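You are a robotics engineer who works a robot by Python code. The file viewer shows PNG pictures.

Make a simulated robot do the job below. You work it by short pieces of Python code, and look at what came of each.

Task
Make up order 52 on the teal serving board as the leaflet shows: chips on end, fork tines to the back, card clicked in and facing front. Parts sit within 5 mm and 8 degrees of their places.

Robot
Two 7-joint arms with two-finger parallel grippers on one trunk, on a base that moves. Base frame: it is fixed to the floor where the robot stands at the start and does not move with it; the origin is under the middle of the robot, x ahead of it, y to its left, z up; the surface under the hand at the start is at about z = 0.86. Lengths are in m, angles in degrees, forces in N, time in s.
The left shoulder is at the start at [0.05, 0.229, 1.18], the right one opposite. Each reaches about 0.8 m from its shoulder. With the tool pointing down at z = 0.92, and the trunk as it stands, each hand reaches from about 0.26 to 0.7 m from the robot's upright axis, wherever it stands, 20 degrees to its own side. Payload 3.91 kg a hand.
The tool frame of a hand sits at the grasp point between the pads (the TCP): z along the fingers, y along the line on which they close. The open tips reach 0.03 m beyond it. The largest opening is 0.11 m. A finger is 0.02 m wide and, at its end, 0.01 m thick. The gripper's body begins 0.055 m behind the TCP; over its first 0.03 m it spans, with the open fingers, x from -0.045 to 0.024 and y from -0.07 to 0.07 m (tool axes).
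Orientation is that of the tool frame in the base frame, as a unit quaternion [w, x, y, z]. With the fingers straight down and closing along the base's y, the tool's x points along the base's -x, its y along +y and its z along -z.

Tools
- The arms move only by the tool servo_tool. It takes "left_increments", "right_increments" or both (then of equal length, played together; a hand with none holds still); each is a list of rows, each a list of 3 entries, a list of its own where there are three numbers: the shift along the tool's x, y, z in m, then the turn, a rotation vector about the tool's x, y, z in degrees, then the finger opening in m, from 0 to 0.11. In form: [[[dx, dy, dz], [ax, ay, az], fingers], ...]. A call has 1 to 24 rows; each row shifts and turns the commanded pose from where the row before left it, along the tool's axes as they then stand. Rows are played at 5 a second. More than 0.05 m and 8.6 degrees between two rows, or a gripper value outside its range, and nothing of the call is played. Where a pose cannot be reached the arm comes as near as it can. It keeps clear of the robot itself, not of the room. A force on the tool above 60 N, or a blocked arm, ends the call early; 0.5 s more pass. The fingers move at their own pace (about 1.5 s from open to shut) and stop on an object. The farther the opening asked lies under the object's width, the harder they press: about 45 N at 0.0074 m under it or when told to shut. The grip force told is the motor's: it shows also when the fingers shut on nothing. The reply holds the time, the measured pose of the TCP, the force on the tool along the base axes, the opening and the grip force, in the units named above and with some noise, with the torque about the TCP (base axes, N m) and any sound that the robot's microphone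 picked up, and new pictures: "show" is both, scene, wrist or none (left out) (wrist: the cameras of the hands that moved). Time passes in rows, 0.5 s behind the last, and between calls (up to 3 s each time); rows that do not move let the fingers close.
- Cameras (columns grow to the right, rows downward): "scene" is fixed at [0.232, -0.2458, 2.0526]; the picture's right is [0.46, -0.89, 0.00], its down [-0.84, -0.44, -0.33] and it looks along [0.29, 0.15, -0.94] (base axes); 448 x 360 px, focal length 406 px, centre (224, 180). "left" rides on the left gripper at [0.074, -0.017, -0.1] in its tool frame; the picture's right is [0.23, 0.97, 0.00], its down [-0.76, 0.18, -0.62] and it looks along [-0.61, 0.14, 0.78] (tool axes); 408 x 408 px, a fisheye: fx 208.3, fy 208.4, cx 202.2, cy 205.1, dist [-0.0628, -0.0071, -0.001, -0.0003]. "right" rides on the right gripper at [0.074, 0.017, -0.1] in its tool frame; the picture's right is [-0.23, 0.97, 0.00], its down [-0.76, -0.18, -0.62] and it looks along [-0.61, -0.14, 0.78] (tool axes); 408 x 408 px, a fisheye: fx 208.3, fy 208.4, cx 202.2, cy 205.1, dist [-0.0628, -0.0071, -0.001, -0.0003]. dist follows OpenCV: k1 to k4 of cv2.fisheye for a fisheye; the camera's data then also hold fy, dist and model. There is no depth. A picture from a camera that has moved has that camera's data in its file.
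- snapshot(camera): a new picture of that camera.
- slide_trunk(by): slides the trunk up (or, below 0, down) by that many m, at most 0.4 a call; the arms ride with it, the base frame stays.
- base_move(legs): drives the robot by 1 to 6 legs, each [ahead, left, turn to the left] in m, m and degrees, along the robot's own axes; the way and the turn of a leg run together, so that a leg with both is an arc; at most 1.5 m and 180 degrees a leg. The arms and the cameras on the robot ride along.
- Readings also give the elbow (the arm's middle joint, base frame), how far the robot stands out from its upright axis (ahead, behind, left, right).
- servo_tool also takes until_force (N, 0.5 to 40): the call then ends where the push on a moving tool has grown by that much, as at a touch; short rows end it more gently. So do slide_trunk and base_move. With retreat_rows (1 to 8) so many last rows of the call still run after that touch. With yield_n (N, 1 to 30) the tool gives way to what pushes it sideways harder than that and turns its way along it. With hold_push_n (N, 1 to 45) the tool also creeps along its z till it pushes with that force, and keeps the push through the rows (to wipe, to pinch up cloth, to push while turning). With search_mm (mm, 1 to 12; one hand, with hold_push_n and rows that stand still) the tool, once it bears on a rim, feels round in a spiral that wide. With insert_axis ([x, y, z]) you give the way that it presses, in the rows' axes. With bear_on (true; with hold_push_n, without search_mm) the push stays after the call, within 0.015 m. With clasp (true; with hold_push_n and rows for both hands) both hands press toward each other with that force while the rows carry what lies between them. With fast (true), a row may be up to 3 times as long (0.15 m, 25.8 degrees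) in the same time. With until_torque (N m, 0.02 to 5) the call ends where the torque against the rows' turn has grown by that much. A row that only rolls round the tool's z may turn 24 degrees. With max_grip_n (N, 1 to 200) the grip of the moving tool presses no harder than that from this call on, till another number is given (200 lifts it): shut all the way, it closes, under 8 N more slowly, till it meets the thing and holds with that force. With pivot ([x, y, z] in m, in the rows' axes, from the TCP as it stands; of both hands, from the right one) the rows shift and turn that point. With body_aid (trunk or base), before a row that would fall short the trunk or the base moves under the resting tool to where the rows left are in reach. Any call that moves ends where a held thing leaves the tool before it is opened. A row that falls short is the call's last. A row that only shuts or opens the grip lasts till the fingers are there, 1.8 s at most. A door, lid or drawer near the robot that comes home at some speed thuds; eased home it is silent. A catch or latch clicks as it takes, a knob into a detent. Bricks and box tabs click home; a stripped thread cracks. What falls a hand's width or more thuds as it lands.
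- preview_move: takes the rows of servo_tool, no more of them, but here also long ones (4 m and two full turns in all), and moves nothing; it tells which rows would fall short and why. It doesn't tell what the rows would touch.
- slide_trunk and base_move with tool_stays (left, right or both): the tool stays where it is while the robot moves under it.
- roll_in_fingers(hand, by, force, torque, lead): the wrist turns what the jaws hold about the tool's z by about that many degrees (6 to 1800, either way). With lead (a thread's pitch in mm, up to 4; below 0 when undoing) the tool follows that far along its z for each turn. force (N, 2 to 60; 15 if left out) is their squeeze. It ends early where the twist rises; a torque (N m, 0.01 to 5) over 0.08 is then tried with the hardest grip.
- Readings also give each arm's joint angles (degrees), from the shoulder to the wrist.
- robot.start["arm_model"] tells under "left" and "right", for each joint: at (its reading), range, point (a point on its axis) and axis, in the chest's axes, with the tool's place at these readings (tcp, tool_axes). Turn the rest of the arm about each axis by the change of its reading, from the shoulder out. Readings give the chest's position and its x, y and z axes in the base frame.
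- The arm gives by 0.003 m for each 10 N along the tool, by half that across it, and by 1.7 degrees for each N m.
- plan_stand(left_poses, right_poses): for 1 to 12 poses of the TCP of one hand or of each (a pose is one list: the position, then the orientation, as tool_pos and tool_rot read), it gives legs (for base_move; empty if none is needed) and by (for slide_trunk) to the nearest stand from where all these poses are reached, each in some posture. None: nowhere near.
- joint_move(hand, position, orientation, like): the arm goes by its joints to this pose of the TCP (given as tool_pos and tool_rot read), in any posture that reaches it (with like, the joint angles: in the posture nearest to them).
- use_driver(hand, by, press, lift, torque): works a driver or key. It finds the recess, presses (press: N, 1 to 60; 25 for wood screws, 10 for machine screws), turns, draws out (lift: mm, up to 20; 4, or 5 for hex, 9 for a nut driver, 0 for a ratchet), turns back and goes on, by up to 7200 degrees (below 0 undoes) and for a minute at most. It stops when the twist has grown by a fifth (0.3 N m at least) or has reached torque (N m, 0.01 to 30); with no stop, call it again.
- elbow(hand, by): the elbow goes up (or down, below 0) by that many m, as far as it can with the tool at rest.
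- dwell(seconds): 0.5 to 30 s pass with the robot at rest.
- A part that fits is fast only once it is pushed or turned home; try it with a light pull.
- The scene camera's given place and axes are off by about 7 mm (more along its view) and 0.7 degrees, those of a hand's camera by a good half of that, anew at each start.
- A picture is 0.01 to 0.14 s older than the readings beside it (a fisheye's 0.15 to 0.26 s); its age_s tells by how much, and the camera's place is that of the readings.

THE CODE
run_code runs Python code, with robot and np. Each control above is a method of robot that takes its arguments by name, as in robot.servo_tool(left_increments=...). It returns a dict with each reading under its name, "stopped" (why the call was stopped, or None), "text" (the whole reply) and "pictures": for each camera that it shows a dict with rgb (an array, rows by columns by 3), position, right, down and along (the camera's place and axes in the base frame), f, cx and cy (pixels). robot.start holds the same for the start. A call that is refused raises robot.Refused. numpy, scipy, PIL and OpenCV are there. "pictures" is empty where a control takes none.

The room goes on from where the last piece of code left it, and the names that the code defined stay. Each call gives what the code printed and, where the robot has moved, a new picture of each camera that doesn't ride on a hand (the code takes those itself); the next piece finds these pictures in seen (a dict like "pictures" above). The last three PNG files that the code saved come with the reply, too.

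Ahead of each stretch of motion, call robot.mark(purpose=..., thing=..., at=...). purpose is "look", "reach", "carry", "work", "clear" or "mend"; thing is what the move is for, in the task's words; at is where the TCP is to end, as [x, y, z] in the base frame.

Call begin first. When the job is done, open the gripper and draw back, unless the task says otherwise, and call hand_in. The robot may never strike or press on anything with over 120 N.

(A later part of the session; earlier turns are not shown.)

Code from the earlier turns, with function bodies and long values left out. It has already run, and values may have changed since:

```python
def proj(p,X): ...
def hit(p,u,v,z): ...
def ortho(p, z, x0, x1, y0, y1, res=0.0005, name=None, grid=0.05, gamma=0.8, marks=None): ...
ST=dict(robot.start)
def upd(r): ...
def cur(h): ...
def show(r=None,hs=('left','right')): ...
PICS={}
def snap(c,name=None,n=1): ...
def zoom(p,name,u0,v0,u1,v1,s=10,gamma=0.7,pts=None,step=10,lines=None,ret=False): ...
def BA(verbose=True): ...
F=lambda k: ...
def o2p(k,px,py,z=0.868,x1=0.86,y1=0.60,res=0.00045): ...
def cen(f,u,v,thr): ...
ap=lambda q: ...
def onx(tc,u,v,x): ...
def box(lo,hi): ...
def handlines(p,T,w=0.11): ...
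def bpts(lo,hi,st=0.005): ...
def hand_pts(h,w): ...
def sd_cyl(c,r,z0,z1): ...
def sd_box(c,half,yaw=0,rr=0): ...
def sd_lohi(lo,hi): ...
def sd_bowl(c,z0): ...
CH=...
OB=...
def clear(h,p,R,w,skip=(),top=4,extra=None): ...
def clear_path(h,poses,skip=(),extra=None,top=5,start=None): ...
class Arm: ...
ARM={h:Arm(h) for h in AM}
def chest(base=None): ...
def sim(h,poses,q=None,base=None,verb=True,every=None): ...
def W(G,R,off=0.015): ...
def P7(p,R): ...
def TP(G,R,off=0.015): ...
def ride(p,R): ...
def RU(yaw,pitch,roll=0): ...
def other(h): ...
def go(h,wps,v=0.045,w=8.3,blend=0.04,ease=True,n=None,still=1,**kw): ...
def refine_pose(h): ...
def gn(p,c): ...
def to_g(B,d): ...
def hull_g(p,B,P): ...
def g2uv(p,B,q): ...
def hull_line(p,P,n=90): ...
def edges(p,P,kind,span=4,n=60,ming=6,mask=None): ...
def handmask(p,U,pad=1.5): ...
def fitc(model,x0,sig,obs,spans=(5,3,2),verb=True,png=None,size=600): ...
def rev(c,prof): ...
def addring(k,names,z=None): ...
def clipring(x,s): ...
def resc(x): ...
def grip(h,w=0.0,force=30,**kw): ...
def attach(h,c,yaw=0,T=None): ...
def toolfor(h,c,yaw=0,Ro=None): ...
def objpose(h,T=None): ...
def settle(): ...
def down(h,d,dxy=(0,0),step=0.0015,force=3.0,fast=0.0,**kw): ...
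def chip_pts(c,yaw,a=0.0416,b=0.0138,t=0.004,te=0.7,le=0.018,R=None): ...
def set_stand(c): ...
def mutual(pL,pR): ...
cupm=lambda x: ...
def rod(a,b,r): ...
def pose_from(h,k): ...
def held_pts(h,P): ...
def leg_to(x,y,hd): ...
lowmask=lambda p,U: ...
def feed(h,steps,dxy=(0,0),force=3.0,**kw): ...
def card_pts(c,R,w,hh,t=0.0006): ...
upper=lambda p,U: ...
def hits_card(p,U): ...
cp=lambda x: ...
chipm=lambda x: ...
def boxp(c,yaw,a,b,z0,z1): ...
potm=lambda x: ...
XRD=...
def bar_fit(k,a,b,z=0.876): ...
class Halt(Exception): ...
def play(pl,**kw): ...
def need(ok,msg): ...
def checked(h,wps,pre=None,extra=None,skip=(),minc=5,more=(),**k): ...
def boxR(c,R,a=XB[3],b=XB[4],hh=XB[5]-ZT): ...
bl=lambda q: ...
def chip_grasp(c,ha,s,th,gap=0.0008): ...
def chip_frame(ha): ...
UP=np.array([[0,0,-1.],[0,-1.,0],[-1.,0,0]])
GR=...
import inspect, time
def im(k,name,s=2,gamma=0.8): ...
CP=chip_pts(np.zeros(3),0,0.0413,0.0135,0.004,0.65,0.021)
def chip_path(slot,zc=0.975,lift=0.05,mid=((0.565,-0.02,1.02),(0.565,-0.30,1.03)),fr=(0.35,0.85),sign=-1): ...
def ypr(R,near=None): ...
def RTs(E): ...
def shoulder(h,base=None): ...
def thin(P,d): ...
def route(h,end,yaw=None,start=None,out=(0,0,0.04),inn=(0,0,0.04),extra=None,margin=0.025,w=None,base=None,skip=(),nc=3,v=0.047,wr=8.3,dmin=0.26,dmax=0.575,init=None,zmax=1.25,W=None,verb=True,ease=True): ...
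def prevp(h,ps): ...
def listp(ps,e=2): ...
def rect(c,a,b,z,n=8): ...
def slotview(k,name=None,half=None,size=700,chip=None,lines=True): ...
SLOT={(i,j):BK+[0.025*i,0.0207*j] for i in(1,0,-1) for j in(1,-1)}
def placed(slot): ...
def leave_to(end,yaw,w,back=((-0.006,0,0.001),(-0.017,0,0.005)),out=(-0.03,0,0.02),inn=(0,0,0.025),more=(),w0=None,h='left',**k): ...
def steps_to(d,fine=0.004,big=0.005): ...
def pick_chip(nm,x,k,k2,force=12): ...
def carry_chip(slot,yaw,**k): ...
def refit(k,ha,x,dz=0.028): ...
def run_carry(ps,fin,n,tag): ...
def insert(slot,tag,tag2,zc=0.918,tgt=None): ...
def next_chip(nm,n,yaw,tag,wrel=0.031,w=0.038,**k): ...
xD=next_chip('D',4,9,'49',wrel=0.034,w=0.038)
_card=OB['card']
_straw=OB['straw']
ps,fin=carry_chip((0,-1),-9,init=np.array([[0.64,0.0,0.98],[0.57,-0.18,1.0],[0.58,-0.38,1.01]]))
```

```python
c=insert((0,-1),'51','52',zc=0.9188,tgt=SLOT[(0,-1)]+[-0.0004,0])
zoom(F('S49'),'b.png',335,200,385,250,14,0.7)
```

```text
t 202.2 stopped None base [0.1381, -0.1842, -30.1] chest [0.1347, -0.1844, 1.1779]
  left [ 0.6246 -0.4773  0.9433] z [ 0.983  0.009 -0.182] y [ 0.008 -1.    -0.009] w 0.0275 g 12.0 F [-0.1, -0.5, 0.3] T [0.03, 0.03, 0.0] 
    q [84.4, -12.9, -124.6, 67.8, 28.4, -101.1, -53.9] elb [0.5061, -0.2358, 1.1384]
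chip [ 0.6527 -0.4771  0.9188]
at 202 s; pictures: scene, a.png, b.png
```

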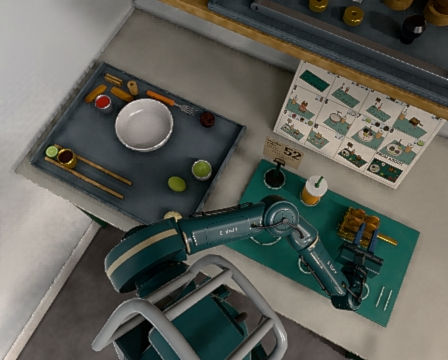

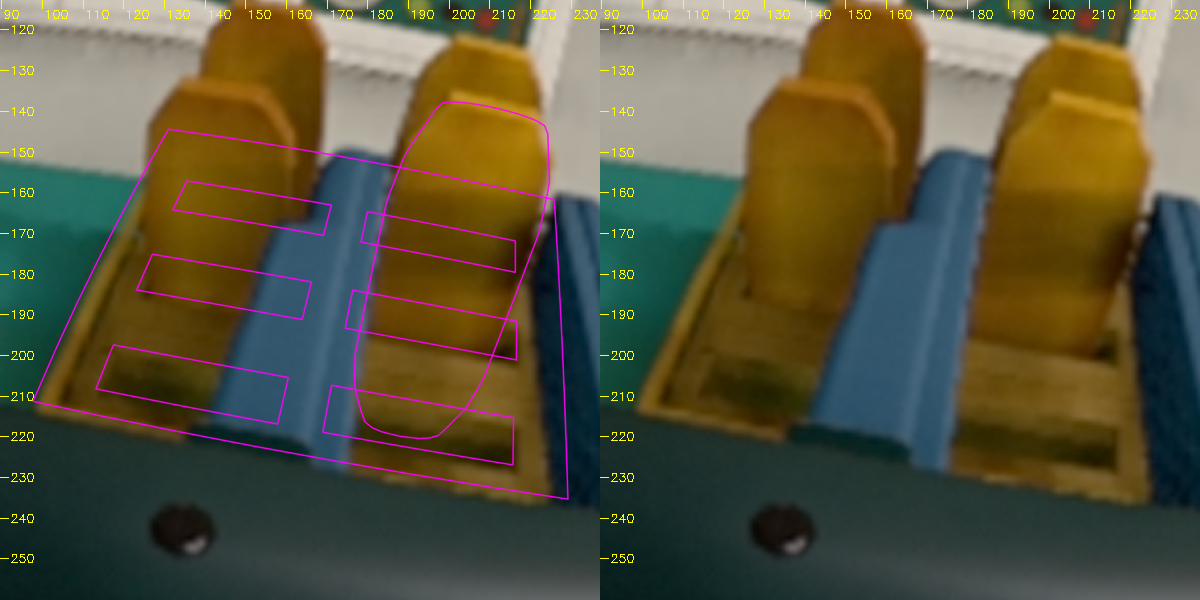

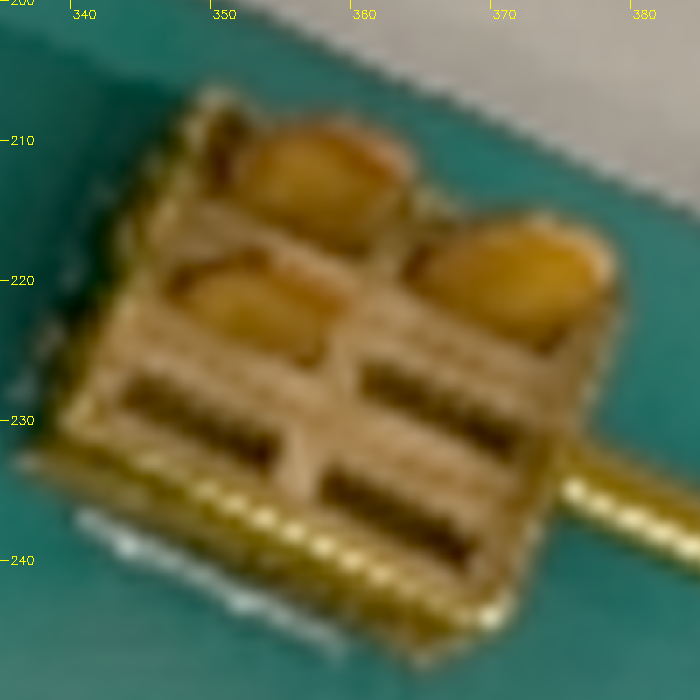

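```python
placed((0,-1))
def cl_of(k):
    f=OB[k]; return [(n,np.round(c.cell_contents,4) if not callable(c.cell_contents) else 'fn') for n,c in zip(f.__code__.co_freevars,f.__closure__ or [])]
for k in['cardhold','strawhold','red','trayL','trayB','bowl','fork','chipE','chipF','basket']: print(k,cl_of(k))
S2p=(0.135,-0.09,-30); sh=shoulder('left',S2p); print(sh)
for ha in(-94.3,85.7):
  for s in(0.0175,0.014,0.011,0.008,0.005):
    for th in(3,10):
        g,Rg=chip_grasp(CH['E'],ha,s,th); print('E',ha,s,th,'d %.3f'%np.linalg.norm(g-0.19*Rg[:,2]-sh),clear('left',g,Rg,0.033,skip=('trayfloor','counter','chipE'),top=3))
for ha in(163.7,-16.3):
  for s in(0.0175,0.012):
    for th in(2,6,10):
        g,Rg=chip_grasp(CH['F'],ha,s,th); print('F',ha,s,th,'d %.3f'%np.linalg.norm(g-0.19*Rg[:,2]-sh),clear('left',g,Rg,0.033,skip=('trayfloor','counter','chipF','chipE'),top=3))
ortho(F('S49'),0.872,0.58,0.84,0.28,0.56,0.0004,'a.png',grid=0.02)
print([k for k in PICS if k[0]=='L'])
```

```text
cardhold [('R', array([[1., 0., 0.],
       [0., 1., 0.],
       [0., 0., 1.]])), ('c', array([0.7628, 0.4612, 0.8762])), ('half', array([0.0083, 0.0302, 0.0102])), ('rr', np.int64(0))]
strawhold [('c', array([0.7603, 0.38  ])), ('r', np.float64(0.0143)), ('z0', np.float64(0.866)), ('z1', np.float64(0.91))]
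red [('c', array([0.6596, 0.4266])), ('r', np.float64(0.0255)), ('z0', np.float64(0.866)), ('z1', np.float64(0.915))]
trayL [('R', array([[1., 0., 0.],
       [0., 1., 0.],
       [0., 0., 1.]])), ('c', array([0.595 , 0.524 , 0.8705])), ('half', array([0.215 , 0.004 , 0.0205])), ('rr', np.int64(0))]
trayB [('R', array([[1., 0., 0.],
       [0., 1., 0.],
       [0., 0., 1.]])), ('c', array([0.8065, 0.255 , 0.862 ])), ('half', array([0.0045, 0.275 , 0.012 ])), ('rr', np.int64(0))]
bowl [('c', array([0.6526, 0.2643])), ('prof', array([[0.   , 0.004],
       [0.055, 0.004],
       [0.07 , 0.014],
       [0.081, 0.032],
       [0.087, 0.054]])), ('z0', np.float64(0.861))]
fork [('R', array([[1., 0., 0.],
       [0., 1., 0.],
       [0., 0., 1.]])), ('c', array([0.775 , 0.2425, 0.8705])), ('half', array([0.011 , 0.0925, 0.0095])), ('rr', np.int64(0))]
chipE [('R', array([[-0.0751,  0.9972,  0.    ],
       [-0.9972, -0.0751, -0.    ],
       [-0.    ,  0.    ,  1.    ]])), ('c', array([0.7286, 0.4098, 0.87  ])), ('half', array([0.0374, 0.0096, 0.0001])), ('rr', np.float64(0.0039))]
chipF [('R', array([[ 0.9597,  0.2812,  0.    ],
       [-0.2812,  0.9597, -0.    ],
       [-0.    ,  0.    ,  1.    ]])), ('c', array([0.6916, 0.4913, 0.87  ])), ('half', array([0.0374, 0.0096, 0.0001])), ('rr', np.float64(0.0039))]
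basket []
[0.2928 0.0833 1.18  ]
E -94.3 0.0175 3 d 0.572 [(-2.7, 'f:cardhold'), (14.2, 'f:red'), (21.5, 'f:strawhold')]
E -94.3 0.0175 10 d 0.590 [(-2.8, 'f:cardhold'), (11.1, 'b:wall'), (14.1, 'f:red')]
E -94.3 0.014 3 d 0.569 [(-1.5, 'f:cardhold'), (14.1, 'f:red'), (18.1, 'f:strawhold')]
E -94.3 0.014 10 d 0.588 [(-2.5, 'f:cardhold'), (14.1, 'f:red'), (14.6, 'b:wall')]
E -94.3 0.011 3 d 0.567 [(1.3, 'f:cardhold'), (14.1, 'f:red'), (15.2, 'f:strawhold')]
E -94.3 0.011 10 d 0.586 [(-0.3, 'f:cardhold'), (14.1, 'f:red'), (15.6, 'f:strawhold')]
E -94.3 0.008 3 d 0.565 [(4.2, 'f:cardhold'), (12.3, 'f:strawhold'), (14.1, 'f:red')]
E -94.3 0.008 10 d 0.584 [(2.1, 'f:cardhold'), (12.8, 'f:strawhold'), (14.1, 'f:red')]
E -94.3 0.005 3 d 0.563 [(7.2, 'f:cardhold'), (9.4, 'f:strawhold'), (14.1, 'f:red')]
E -94.3 0.005 10 d 0.581 [(5.1, 'f:cardhold'), (10.0, 'f:strawhold'), (14.1, 'f:red')]
E 85.7 0.0175 3 d 0.534 [(-10.7, 'f:strawhold'), (19.0, 'f:red'), (30.4, 'f:cardhold')]
E 85.7 0.0175 10 d 0.518 [(-11.0, 'f:strawhold'), (20.7, 'f:red'), (29.9, 'f:bowl')]
E 85.7 0.014 3 d 0.536 [(-10.4, 'f:strawhold'), (17.6, 'f:red'), (26.9, 'f:cardhold')]
E 85.7 0.014 10 d 0.521 [(-10.8, 'f:strawhold'), (19.0, 'f:red'), (27.0, 'f:cardhold')]
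E 85.7 0.011 3 d 0.538 [(-8.5, 'f:strawhold'), (16.5, 'f:red'), (23.9, 'f:cardhold')]
E 85.7 0.011 10 d 0.522 [(-10.5, 'f:strawhold'), (17.7, 'f:red'), (24.0, 'f:cardhold')]
E 85.7 0.008 3 d 0.540 [(-5.8, 'f:strawhold'), (15.6, 'f:red'), (20.9, 'f:cardhold')]
E 85.7 0.008 10 d 0.524 [(-9.0, 'f:strawhold'), (16.6, 'f:red'), (21.0, 'f:cardhold')]
E 85.7 0.005 3 d 0.542 [(-3.2, 'f:strawhold'), (14.9, 'f:red'), (17.9, 'f:cardhold')]
E 85.7 0.005 10 d 0.526 [(-6.5, 'f:strawhold'), (15.7, 'f:red'), (18.0, 'f:cardhold')]
F 163.7 0.0175 2 d 0.590 [(5.3, 'f:trayL'), (17.9, 'b:wall'), (20.2, 'f:red')]
F 163.7 0.0175 6 d 0.598 [(5.5, 'f:trayL'), (19.6, 'b:wall'), (21.1, 'f:red')]
F 163.7 0.0175 10 d 0.606 [(5.6, 'f:trayL'), (21.3, 'b:wall'), (22.1, 'f:red')]
F 163.7 0.012 2 d 0.587 [(3.9, 'f:trayL'), (16.4, 'b:wall'), (18.0, 'f:red')]
F 163.7 0.012 6 d 0.595 [(4.0, 'f:trayL'), (18.0, 'b:wall'), (18.7, 'f:red')]
F 163.7 0.012 10 d 0.603 [(4.1, 'f:trayL'), (19.5, 'f:red'), (19.7, 'b:wall')]
F -16.3 0.0175 2 d 0.567 [(-3.8, 'f:trayL'), (5.4, 'b:wall'), (15.1, 'f:red')]
F -16.3 0.0175 6 d 0.560 [(-4.0, 'f:trayL'), (2.9, 'b:wall'), (15.1, 'f:red')]
F -16.3 0.0175 10 d 0.555 [(-4.0, 'f:trayL'), (0.4, 'b:wall'), (15.1, 'f:red')]
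F -16.3 0.012 2 d 0.569 [(-3.1, 'f:trayL'), (7.0, 'b:wall'), (15.1, 'f:red')]
F -16.3 0.012 6 d 0.563 [(-3.4, 'f:trayL'), (4.4, 'b:wall'), (15.1, 'f:red')]
F -16.3 0.012 10 d 0.557 [(-3.8, 'f:trayL'), (1.9, 'b:wall'), (15.1, 'f:red')]
['L0', 'L2', 'L3', 'L4', 'L8', 'L9', 'L11', 'L12', 'L16', 'L17', 'L18', 'L19', 'L20', 'L21', 'L22', 'L23', 'L24', 'L25', 'L26', 'L27', 'L28', 'L29', 'L31', 'L32', 'L33', 'L34', 'L35', 'L36', 'L37', 'L38', 'L39', 'L40', 'L41', 'L42', 'L43', 'L44', 'L45', 'L46', 'L47', 'L48', 'L49', 'L50', 'L51', 'L52']
at 202 s; pictures: a.png
```

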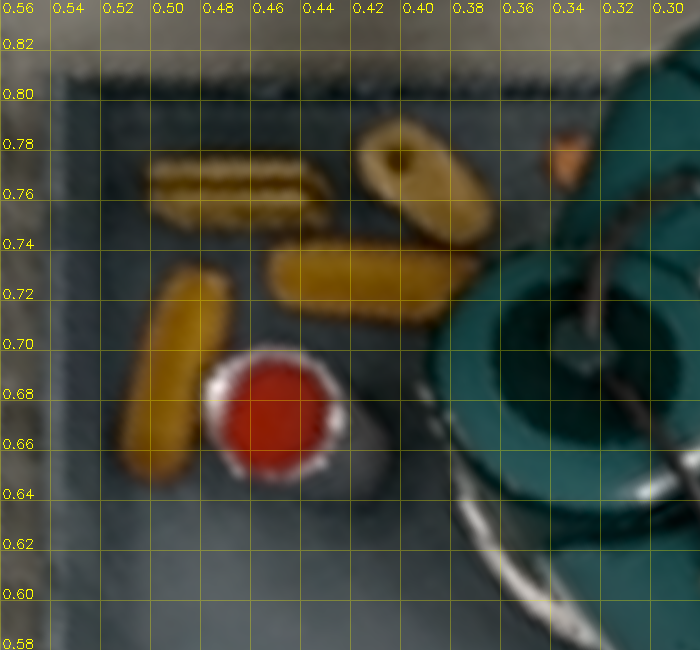

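```python
p0,R0=cur('left')
ps=[(p0+np.array(b),R0,w) for b,w in(((-0.006,0,0.001),0.031),((-0.017,0,0.005),0.031),((-0.032,0.004,0.016),0.035),((-0.044,0.012,0.03),0.035),((-0.048,0.018,0.038),0.035))]
print(clear_path('left',ps),clear('left',ps[-1][0]+[0,0.095,0],R0,0.035)); need(prevp('left',ps),'reach')
leg=leg_to(0.135,-0.09,-30); print(leg)
robot.mark(purpose='clear',thing='chip 4',at=[float(x) for x in ps[-1][0]])
grip('left',0.031,12); play({'left':ps})
GR['E']=(-94.3,0.008,5); g,Rg=chip_grasp(CH['E'],*GR['E'])
robot.mark(purpose='reach',thing='chip 5',at=[float(x) for x in g])
r=upd(robot.base_move(legs=[leg])); show(r); print(shoulder('left'))
other('left'); hov=(g+[0,0,0.055],Rg)
ps=route('left',hov,yaw=86,out=(0,0.02,0.015),inn=(0,-0.01,0.025),w=0.033,margin=0.035,init=np.array([[0.57,-0.2,1.0],[0.6,0.05,1.02],[0.68,0.28,1.0]]),dmax=0.58); listp(ps); sim('left',ps,every=3); prevp('left',ps+[(g,Rg,0.033)])
```

```text
[(1.2, 'f:chip0-1', 0), (3.6, 'f:chip01', 0), (9.8, 'f:basket', 0), (20.2, 'f:chip1-1', 0), (21.3, 'f:chip11', 0)] [(52.6, 'f:basket'), (55.7, 'f:cup'), (56.7, 'f:chip01'), (72.5, 'f:straw')]
every row is in reach
[-0.04694945036798676, 0.08189655865849835, 0.0135165899398757]
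t 205.8 stopped None base [0.1357, -0.0895, -30.3] chest [0.1351, -0.0901, 1.1777]
  left [ 0.5765 -0.3637  0.982 ] z [ 0.983  0.006 -0.182] y [ 0.005 -1.    -0.009] w 0.0353 g 0.0 F [0.5, 0.1, -0.1] T [-0.01, 0.03, 0.01] 
    q [89.1, -11.4, -120.1, 81.8, 30.9, -112.0, -52.3] elb [0.5128, -0.1359, 1.1651]
  right [ 0.3293 -0.639   1.0712] z [ 0.671  0.467 -0.576] y [ 0.57  -0.821 -0.001] w 0.1097 g 0.2 F [-0.2, 0.1, 0.1] T [0.01, -0.02, 0.01] 
    q [35.7, 87.6, -33.4, 96.3, -42.5, 65.4, -67.5] elb [-0.0648, -0.598, 1.1678]
[0.2929 0.0832 1.1776]
20 rows [(18.9, 'f:strawhold', 19), (22.0, 'f:red', 19), (30.5, 'f:card', 6), (32.6, 'f:bowl', 16), (32.9, 'b:wall', 19), (34.0, 'f:cup', 2), (36.2, 'f:cardhold', 19)]
0 [ 0.577 -0.349  0.988] [178. -79.  -3.] 0.033
2 [ 0.586 -0.273  0.995] [-174.  -71.   -2.] 0.033
4 [ 0.599 -0.18   0.994] [-163.  -61.   -1.] 0.033
6 [ 0.616 -0.088  0.995] [-153.  -51.   -1.] 0.033
8 [0.635 0.003 0.995] [-142.  -41.   -0.] 0.033
10 [0.655 0.094 0.996] [-132.  -31.   -0.] 0.033
12 [0.675 0.185 0.994] [-121.  -21.   -0.] 0.033
14 [0.696 0.276 0.989] [-111.  -11.   -0.] 0.033
16 [0.718 0.366 0.979] [-100.   -0.   -0.] 0.033
18 [0.729 0.415 0.96 ] [-95.   5.  -0.] 0.033
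19 [0.729 0.42  0.953] [-94.   5.   0.] 0.033
0 [  91.   -9. -120.   87.   33. -114.  -51.] 0.0001 [ 0.52 -0.13  1.17] 0.472
3 [ 102.    6. -122.  109.   54. -113.  -35.] 0.0002 [ 0.57 -0.05  1.23] 0.387
6 [ 112.   31. -127.  125.   66. -103.  -30.] 0.0 [0.59 0.08 1.27] 0.315
9 [ 118.   66. -128.  130.   65.  -99.  -46.] 0.0001 [0.54 0.26 1.23] 0.295
12 [ 116.   95. -116.  118.   69.  -99.  -70.] 0.0 [0.44 0.35 1.17] 0.351
15 [ 111.  102. -107.   88.   80.  -94.  -89.] 0.0 [0.41 0.37 1.16] 0.465
18 [ 105.   96. -109.   55.   95.  -88. -105.] 0.0 [0.44 0.36 1.17] 0.559
left err 0.0002 margin 0 dmax 0.564 q [ 103.   95. -109.   53.   97.  -86. -107.] elbow [0.44 0.36 1.17]
every row is in reach
at 206 s; pictures: scene
```

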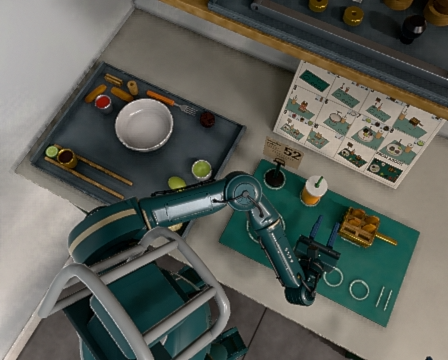

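```python
ps=[(p,R,0.032) for p,R,_ in ps]
r=play({'left':ps}); settle(); show(r,('left',))
snap('left','L53',4); snap('right','R53',2); snap('scene','S53',2); im('L53','a.png')
p=F('L53'); print(p['T'][0],hov[0])
xE=fitc(chipm,np.array([CH['E'][0],CH['E'][1],0.872,CH['E'][2]]),np.array([0.003,0.003,0.0005,3]),[(p,'or')],png='b.png')
slotview('R53','c.png',size=600)
```

```text
t 210.7 stopped None base [0.1357, -0.0892, -30.3] chest [0.1351, -0.0902, 1.18]
  left [0.7283 0.4195 0.9522] z [-0.01  -0.086 -0.996] y [ 0.997 -0.074 -0.004] w 0.032 g 0.0 F [-0.3, -0.2, -0.5] T [0.0, -0.02, -0.01] 
    q [123.6, 96.1, -125.1, 53.1, 93.0, -88.2, -106.3] elb [0.4423, 0.355, 1.1574]
   left joints allow a turn about the tool's z of [60.0, -270.0]
[0.7286 0.4193 0.9529] [0.7294 0.4202 0.953 ]
fit [  0.7278   0.4105   0.8726 -94.1819] sd [0.0001 0.0004 0.0008 0.309 ] n [60] med px 0.26
at 211 s; pictures: scene, a.png, b.png, c.png
```

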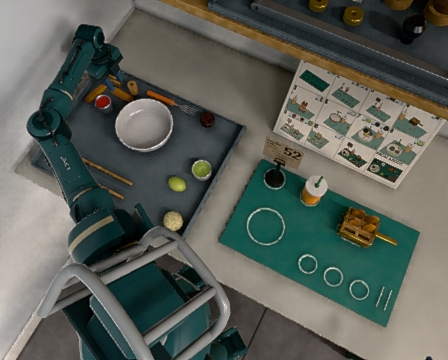

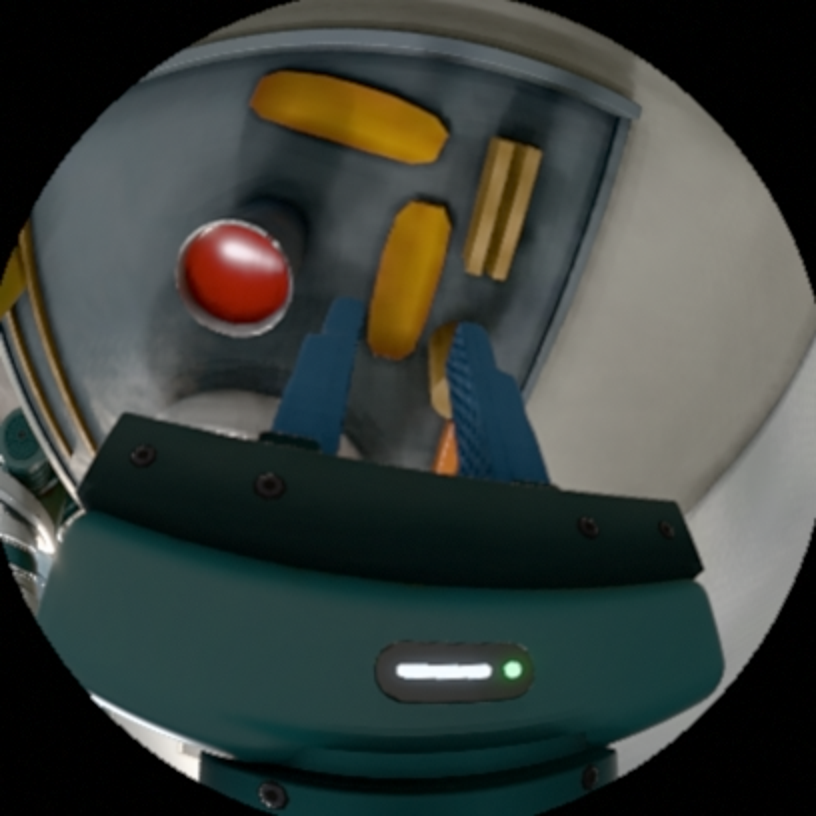

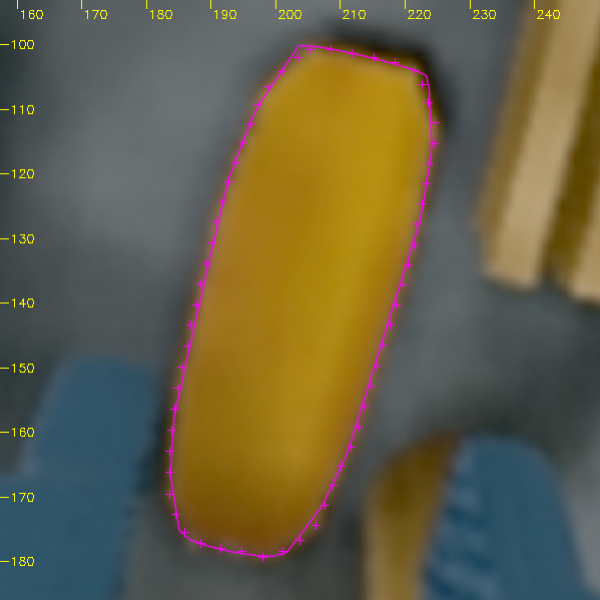

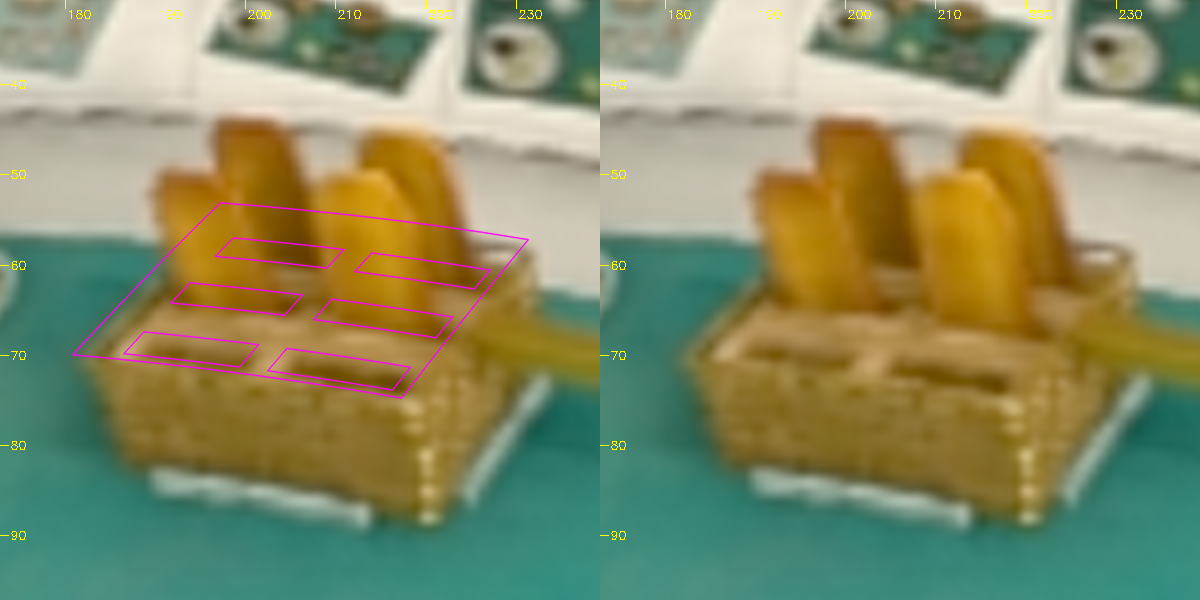

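```python
p=F('L53')
xF=fitc(chipm,np.array([CH['F'][0],CH['F'][1],0.8722,CH['F'][2]]),np.array([0.003,0.003,0.0005,3]),[(p,'or')],png='b.png')
g,Rg=chip_grasp(xE,xE[3],0.008,5); print(g,clear('left',g,Rg,0.032,skip=('trayfloor','counter','chipE')))
def foot(g,Rg,w,zs=((0.03,0.007),(0.01,0.0095))):
    L=[]
    for s in(1,-1):
        for z,t in zs:
            q=np.array([[-.0097,w/2,z],[.0097,w/2,z],[.0097,w/2+t,z],[-.0097,w/2+t,z],[-.0097,w/2,z]])*[1,s,1]; L.append(g+q@Rg.T)
    return L
L=[proj(p,q) for q in foot(g,Rg,0.032)]+[proj(p,rect((0.7628,0.4612),0.0083,0.0302,z)) for z in(0.8675,0.8864)]
an=np.linspace(0,2*np.pi,40); L+=[proj(p,np.c_[0.7603+0.0143*np.cos(an),0.38+0.0143*np.sin(an),np.full(40,z)]) for z in(0.8675,0.91)]
zoom(p,'a.png',160,55,290,215,6,0.7,lines=L)
print(XRD)
```

```text
fit [  0.6914   0.4907   0.8745 -15.3904] sd [0.0002 0.0001 0.0007 0.2967] n [59] med px 0.39
[0.7285 0.4209 0.898 ] [(3.0, 'f:cardhold'), (13.5, 'f:strawhold'), (13.7, 'f:red'), (32.2, 'b:wall')]
[0.6596 0.4266 0.0169 0.0254 0.9145]
at 211 s; pictures: b.png, a.png
```

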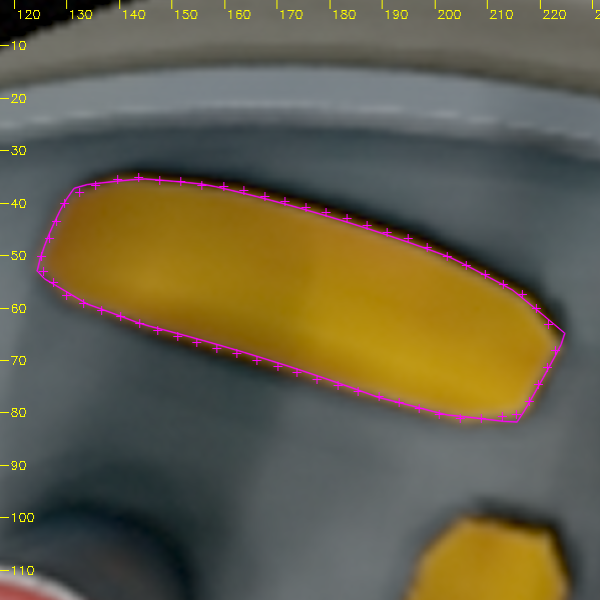

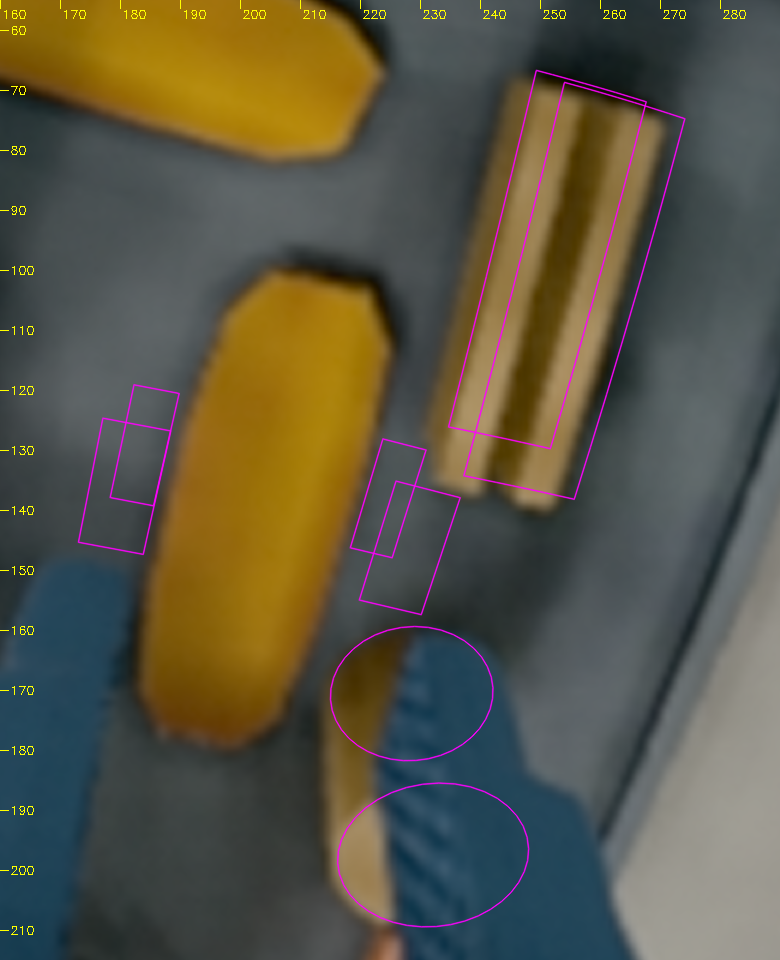

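```python
p=F('L53')
print([hit(p,u,v,0.8864).round(4) for u,v in((233,136),(252.5,140),(271,75.5),(251,69))],[hit(p,u,v,0.8675).round(4) for u,v in((231,127),(245,68))])
OB['cardhold']=sd_box((0.760,0.4595,0.8762),(0.0087,0.031,0.0102)); OB['strawhold']=sd_cyl((0.7590,0.380),0.0147,0.866,0.911)
for s in(0.006,0.005,0.004,0.003):
    g,Rg=chip_grasp(xE,xE[3],s,4); print(s,g,clear('left',g,Rg,0.032,skip=('trayfloor','counter','chipE')))
```

```text
[array([0.7514, 0.4286, 0.8864]), array([0.7689, 0.4286, 0.8864]), array([0.7689, 0.4898, 0.8864]), array([0.7523, 0.4904, 0.8864])] [array([0.7514, 0.4293, 0.8675]), array([0.7512, 0.4891, 0.8675])]
0.006 [0.7284 0.4184 0.8979] [(2.6, 'f:cardhold'), (10.8, 'f:strawhold'), (13.7, 'f:red'), (36.3, 'b:red')]
0.005 [0.7283 0.4174 0.8979] [(3.6, 'f:cardhold'), (9.9, 'f:strawhold'), (13.7, 'f:red'), (36.2, 'b:red')]
0.004 [0.7282 0.4164 0.8979] [(4.6, 'f:cardhold'), (8.9, 'f:strawhold'), (13.7, 'f:red'), (36.1, 'b:red')]
0.003 [0.7281 0.4154 0.8979] [(5.6, 'f:cardhold'), (8.0, 'f:strawhold'), (13.7, 'f:red'), (36.0, 'b:red')]
at 211 s; pictures: none, as the robot has not moved
```

```python
GR['E']=(-94.3,0.004,4); CH['F']=(0.6912,0.4912,-15.6)
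pick_chip('E',xE,'L53','L54')
refit('L54',-94.2,xE,dz=0.0272)
im('L54','a.png')
def carry_chip(slot,yaw,zc=0.918,**k):
    end=toolfor('left',(*SLOT[slot],0.975),Ro=UP); other('left')
    ps=route('left',end,yaw=yaw,extra=held_pts('left',CP),inn=(0,0,0.03),out=k.pop('out',(0,0,0.045)),margin=0.03,**k); listp(ps,3); sim('left',ps)
    fin=toolfor('left',(*SLOT[slot],zc),Ro=UP); print(clear('left',*fin,0.033,top=6))
    need(prevp('left',ps+[(*fin,0.0)]),'reach'); return ps,fin
ps,fin=carry_chip((-1,1),-86,zc=0.9245,out=(0,0,0.085),init=np.array([[0.68,0.25,1.0],[0.6,0.0,1.0],[0.57,-0.28,1.0]]),dmax=0.58)
```

```text
to [0.7282 0.4164 0.8979] turn 0.9493367149986114
stopped in row 15 (left hand): the force on the tool changed by as much as was asked; the commanded pose now lies on the row's line, as far along as the tool got [0.7284 0.4178 0.8991] [-0.2, -0.9, 0.7]
t 215.6 stopped None base [0.1357, -0.0892, -30.3] chest [0.1349, -0.0903, 1.1804]
  left [0.7282 0.4179 0.8993] z [ 0.    -0.071 -0.997] y [ 0.997 -0.072  0.005] w 0.0274 g 11.9 F [-0.7, -0.3, 0.8] T [0.0, 0.02, -0.01] 
    q [113.4, 93.7, -132.1, 52.6, 104.6, -75.2, -107.3] elb [0.4467, 0.3513, 1.1713]
fit [  0.7281   0.4112   0.8712 -93.9389] sd [0.0002 0.0002 0.0003 0.3974] n [38] med px 0.41
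(array([-0.0045, -0.    ,  0.0281]), array([[-0.9976,  0.0047, -0.0689],
       [ 0.0044,  1.    ,  0.0044],
       [ 0.0689,  0.004 , -0.9976]]))
fit [  0.728    0.4115   0.8718 -94.0739] sd [0.0002 0.0002 0.0002 0.3449] n [38] med px 0.37
[-0.0043 -0.0002  0.0276] 0.13694882653405216
25 rows [(6.7, 'x:strawhold', 0), (7.1, 'x:trayfloor', 0), (7.8, 'f:trayfloor', 0), (8.6, 'x:cardhold', 0), (12.7, 'f:cardhold', 0), (15.1, 'x:counter', 0), (15.4, 'x:chipF', 0)]
0 [0.728 0.418 0.915] [-94.   4.   0.] 0.0
3 [0.689 0.399 1.025] [-107.   -6.   -0.] 0.0
6 [0.645 0.305 1.069] [-125.  -22.   -1.] 0.0
9 [0.634 0.166 1.054] [-134.  -33.   -1.] 0.0
12 [0.621 0.029 1.028] [-142.  -43.   -0.] 0.0
15 [ 0.586 -0.106  1.012] [-153.  -54.   -0.] 0.0
18 [ 0.567 -0.244  1.008] [-166.  -68.   -0.] 0.0
21 [ 0.587 -0.383  1.004] [-177.  -81.   -1.] 0.0
24 [ 0.601 -0.436  0.981] [179. -86.  -1.] 0.0
left err 0.0003 margin 0 dmax 0.563 q [  82.  -23. -122.   53.   23. -101.  -61.] elbow [ 0.46 -0.17  1.13]
[(1.2, 'f:basket'), (17.7, 'f:chip01'), (18.1, 'f:chip0-1'), (19.6, 'b:board'), (31.0, 'b:counter'), (42.3, 'f:chip11')]
every row is in reach
at 216 s; pictures: scene, b.png, a.png
```

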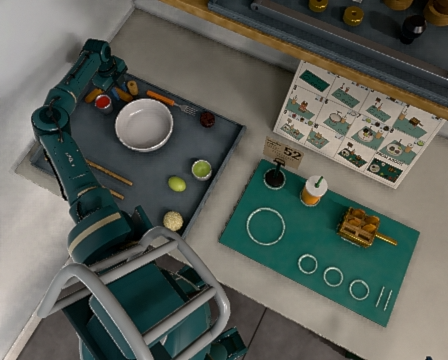

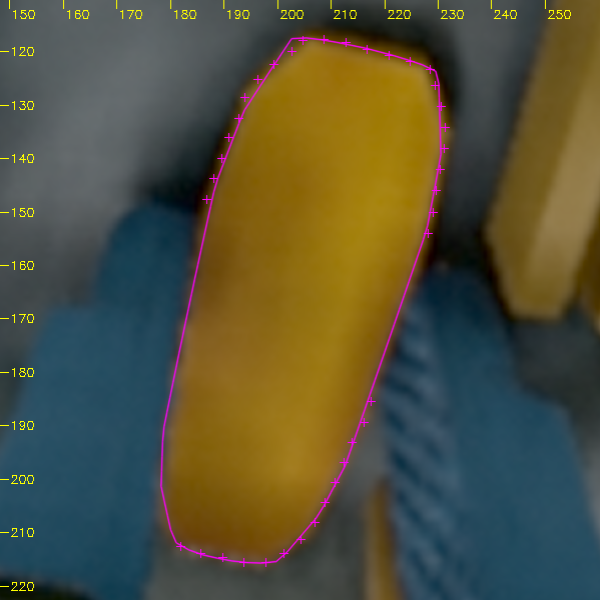

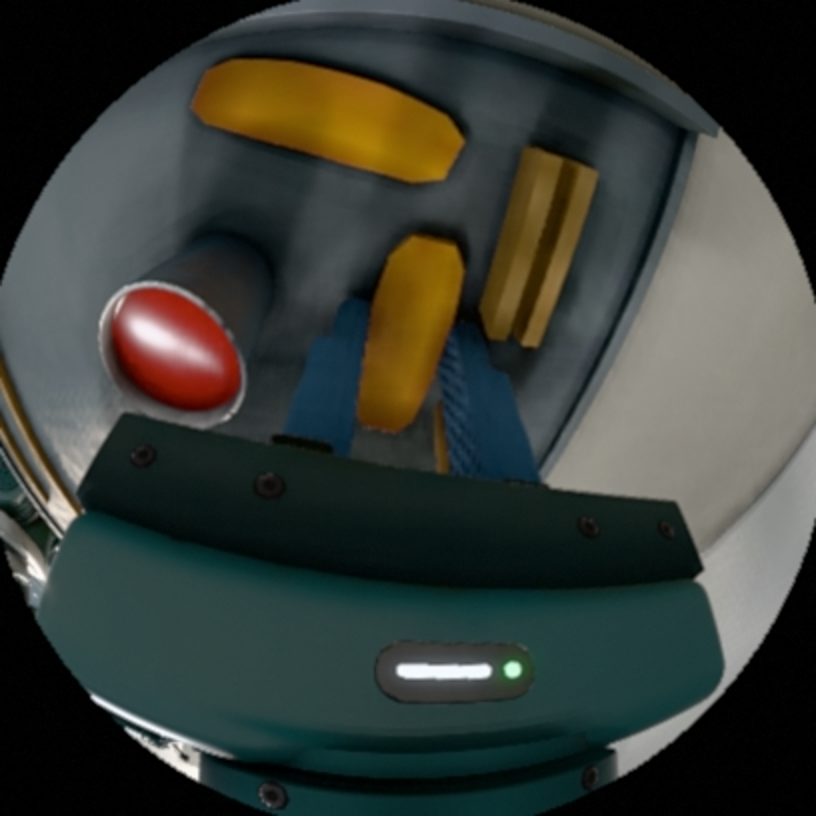

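```python
p0,R0=cur('left'); pre=[(p0+[0,0,0.012],R0,0.0),(p0+[-0.001,0,0.034],R0,0.0),(p0+[-0.002,0,0.06],R0,0.0)]
end=toolfor('left',(*SLOT[(-1,1)],0.975),Ro=UP)
ps=pre+route('left',end,yaw=-86,start=pre[-1][:2],extra=held_pts('left',CP),inn=(0,0,0.03),out=(-0.005,-0.02,0.03),margin=0.03,init=np.array([[0.68,0.25,1.0],[0.6,0.0,1.0],[0.57,-0.28,1.0]]),dmax=0.58)
listp(ps,3); print(clear_path('left',ps,extra=held_pts('left',CP),top=8)); need(prevp('left',ps+[(*fin,0.0)]),'reach'); need(len(ps)<=24,'long')
run_carry(ps,fin,5,'55'); print(SLOT[(-1,1)])
```

```text
22 rows [(16.2, 'x:basket', 21), (16.5, 'x:chip01', 21), (21.9, 'f:chip01', 21), (24.4, 'x:strawhold', 0), (25.7, 'x:chip0-1', 21), (29.0, 'x:bowl', 1), (29.7, 'f:strawhold', 0)]
0 [0.728 0.418 0.911] [-94.   4.   0.] 0.0
3 [0.724 0.406 0.97 ] [-95.   3.   0.] 0.0
6 [0.693 0.291 0.991] [-107.   -9.    0.] 0.0
9 [0.661 0.157 0.995] [-121.  -24.   -0.] 0.0
12 [0.629 0.023 0.997] [-134.  -37.   -0.] 0.0
15 [ 0.593 -0.111  0.994] [-147.  -50.   -0.] 0.0
18 [ 0.572 -0.247  0.993] [-160.  -64.   -0.] 0.0
21 [ 0.587 -0.383  1.   ] [-175.  -80.   -1.] 0.0
24 [ 0.601 -0.436  0.981] [179. -86.  -1.] 0.0
[(5.7, 'x:trayfloor', 0), (6.3, 'f:trayfloor', 0), (6.4, 'x:strawhold', 0), (8.4, 'x:cardhold', 0), (12.4, 'f:cardhold', 0), (13.7, 'x:counter', 0), (14.3, 'f:counter', 0), (15.0, 'x:chipF', 0)]
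every row is in reach
Traceback (most recent call last):
  File "code112", line 4, in <module>
    listp(ps,3); print(clear_path('left',ps,extra=held_pts('left',CP),top=8)); need(prevp('left',ps+[(*fin,0.0)]),'reach'); need(len(ps)<=24,'long')
                                                                                                                            ~~~~^^^^^^^^^^^^^^^^^^^^
  File "code74", line 14, in need
    if not ok: raise Halt(msg)
               ^^^^^^^^^^^^^^^
Halt: long
at 216 s; pictures: scene
```

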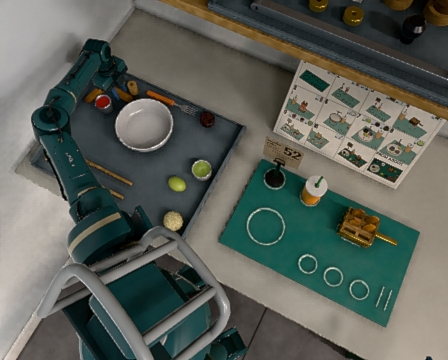

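```python
ps=ps[:2]+ps[3:]; print(clear_path('left',ps[2:],start=ps[1][:2],extra=held_pts('left',CP),top=5)); need(prevp('left',ps),'reach')
run_carry(ps,fin,5,'55'); print(SLOT[(-1,1)])
```

```text
[(10.2, 'x:strawhold', 0), (16.2, 'x:basket', 21), (16.5, 'x:chip01', 21), (19.7, 'f:strawhold', 0), (21.9, 'f:chip01', 21)]
every row is in reach
t 221.4 stopped None base [0.1357, -0.0892, -30.3] chest [0.1349, -0.0903, 1.1805]
  left [ 0.602  -0.4372  0.9818] z [ 0.997 -0.006 -0.072] y [-0.006 -1.     0.   ] w 0.0274 g 12.0 F [-0.3, 0.2, 0.1] T [0.02, 0.01, -0.01] 
    q [83.0, -23.4, -124.1, 53.3, 25.3, -100.7, -59.7] elb [0.4617, -0.178, 1.1331]
   left joints allow a turn about the tool's z of [110.0, -260.0]
chip [ 0.6296 -0.437   0.9754] bottom [ 0.6295 -0.4371  0.9341]
[ 0.6284 -0.4355]
at 221 s; pictures: scene, a.png, b.png, c.png
```

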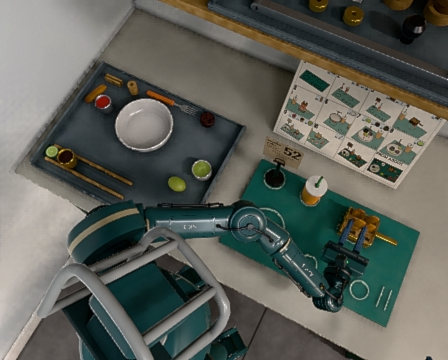

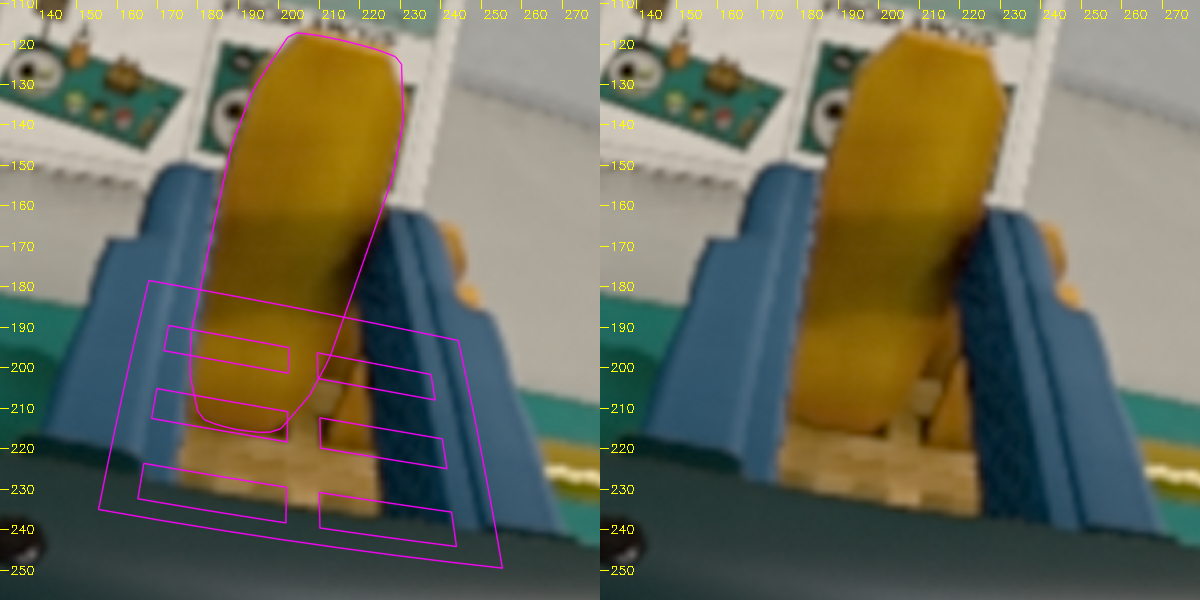

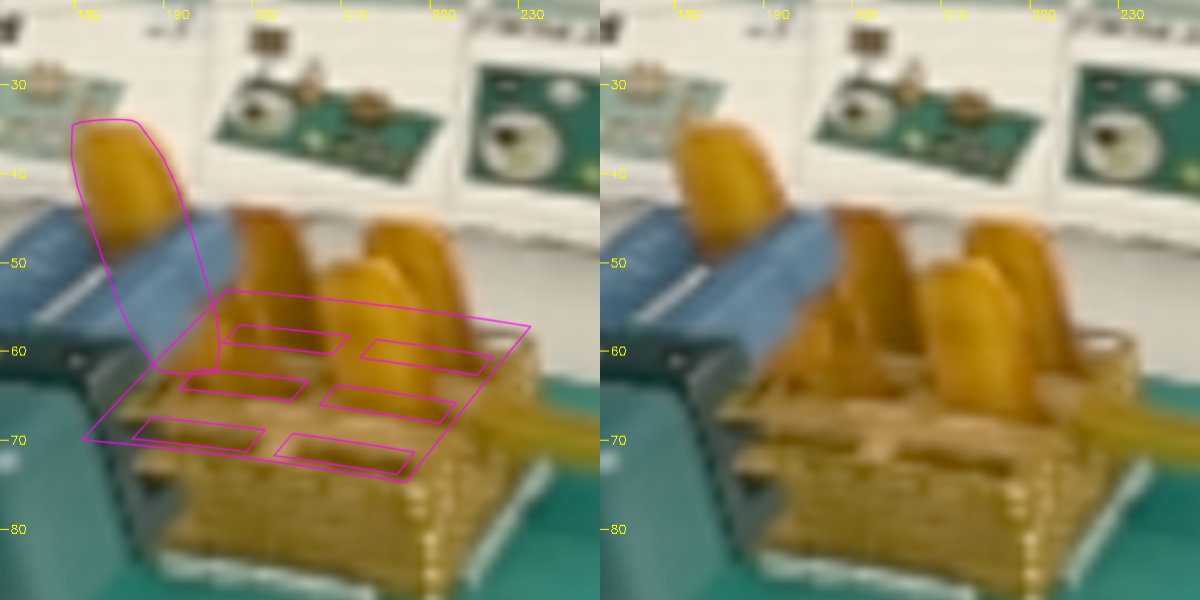

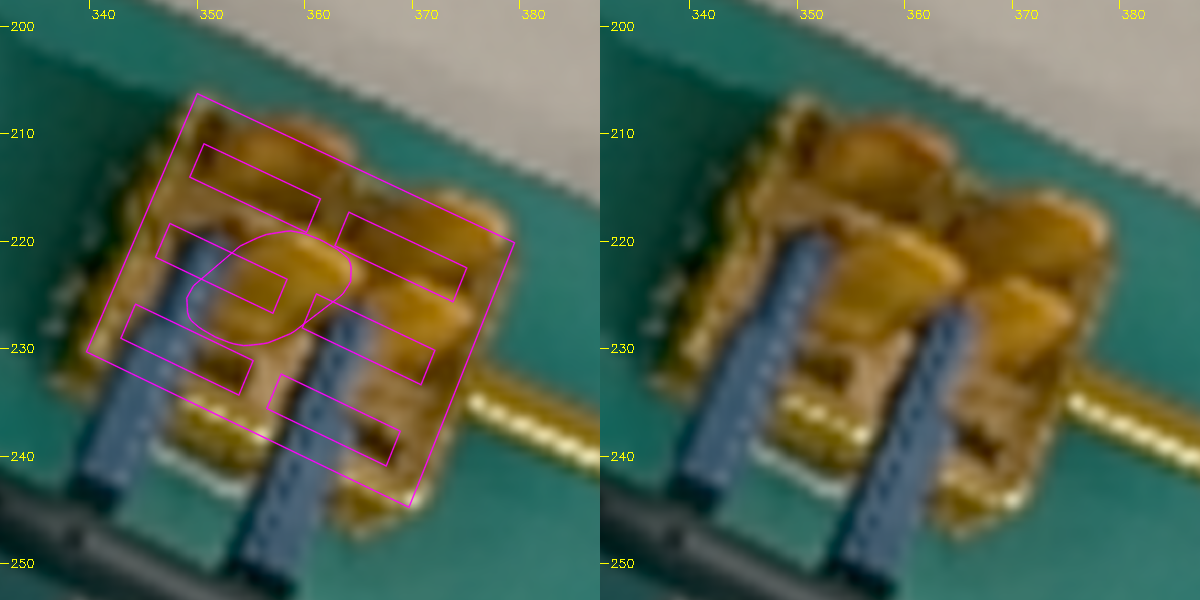

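```python
im('R55','a.png',3)
c,C=chest(); q=np.radians(ST['left_joint angles'])
print([m for m in dir(ARM['left']) if not m.startswith('_')]); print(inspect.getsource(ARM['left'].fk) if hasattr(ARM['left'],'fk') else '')
im('R39','b.png',3)
```

```text
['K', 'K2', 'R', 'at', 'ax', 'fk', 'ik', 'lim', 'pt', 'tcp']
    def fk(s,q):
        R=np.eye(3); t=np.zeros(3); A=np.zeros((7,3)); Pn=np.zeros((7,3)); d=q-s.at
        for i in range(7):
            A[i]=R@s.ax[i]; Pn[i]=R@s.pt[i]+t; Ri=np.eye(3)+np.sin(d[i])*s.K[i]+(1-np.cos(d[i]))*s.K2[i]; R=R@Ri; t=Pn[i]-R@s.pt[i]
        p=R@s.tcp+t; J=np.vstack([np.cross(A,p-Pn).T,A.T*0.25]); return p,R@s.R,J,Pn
at 221 s; pictures: a.png, b.png
```

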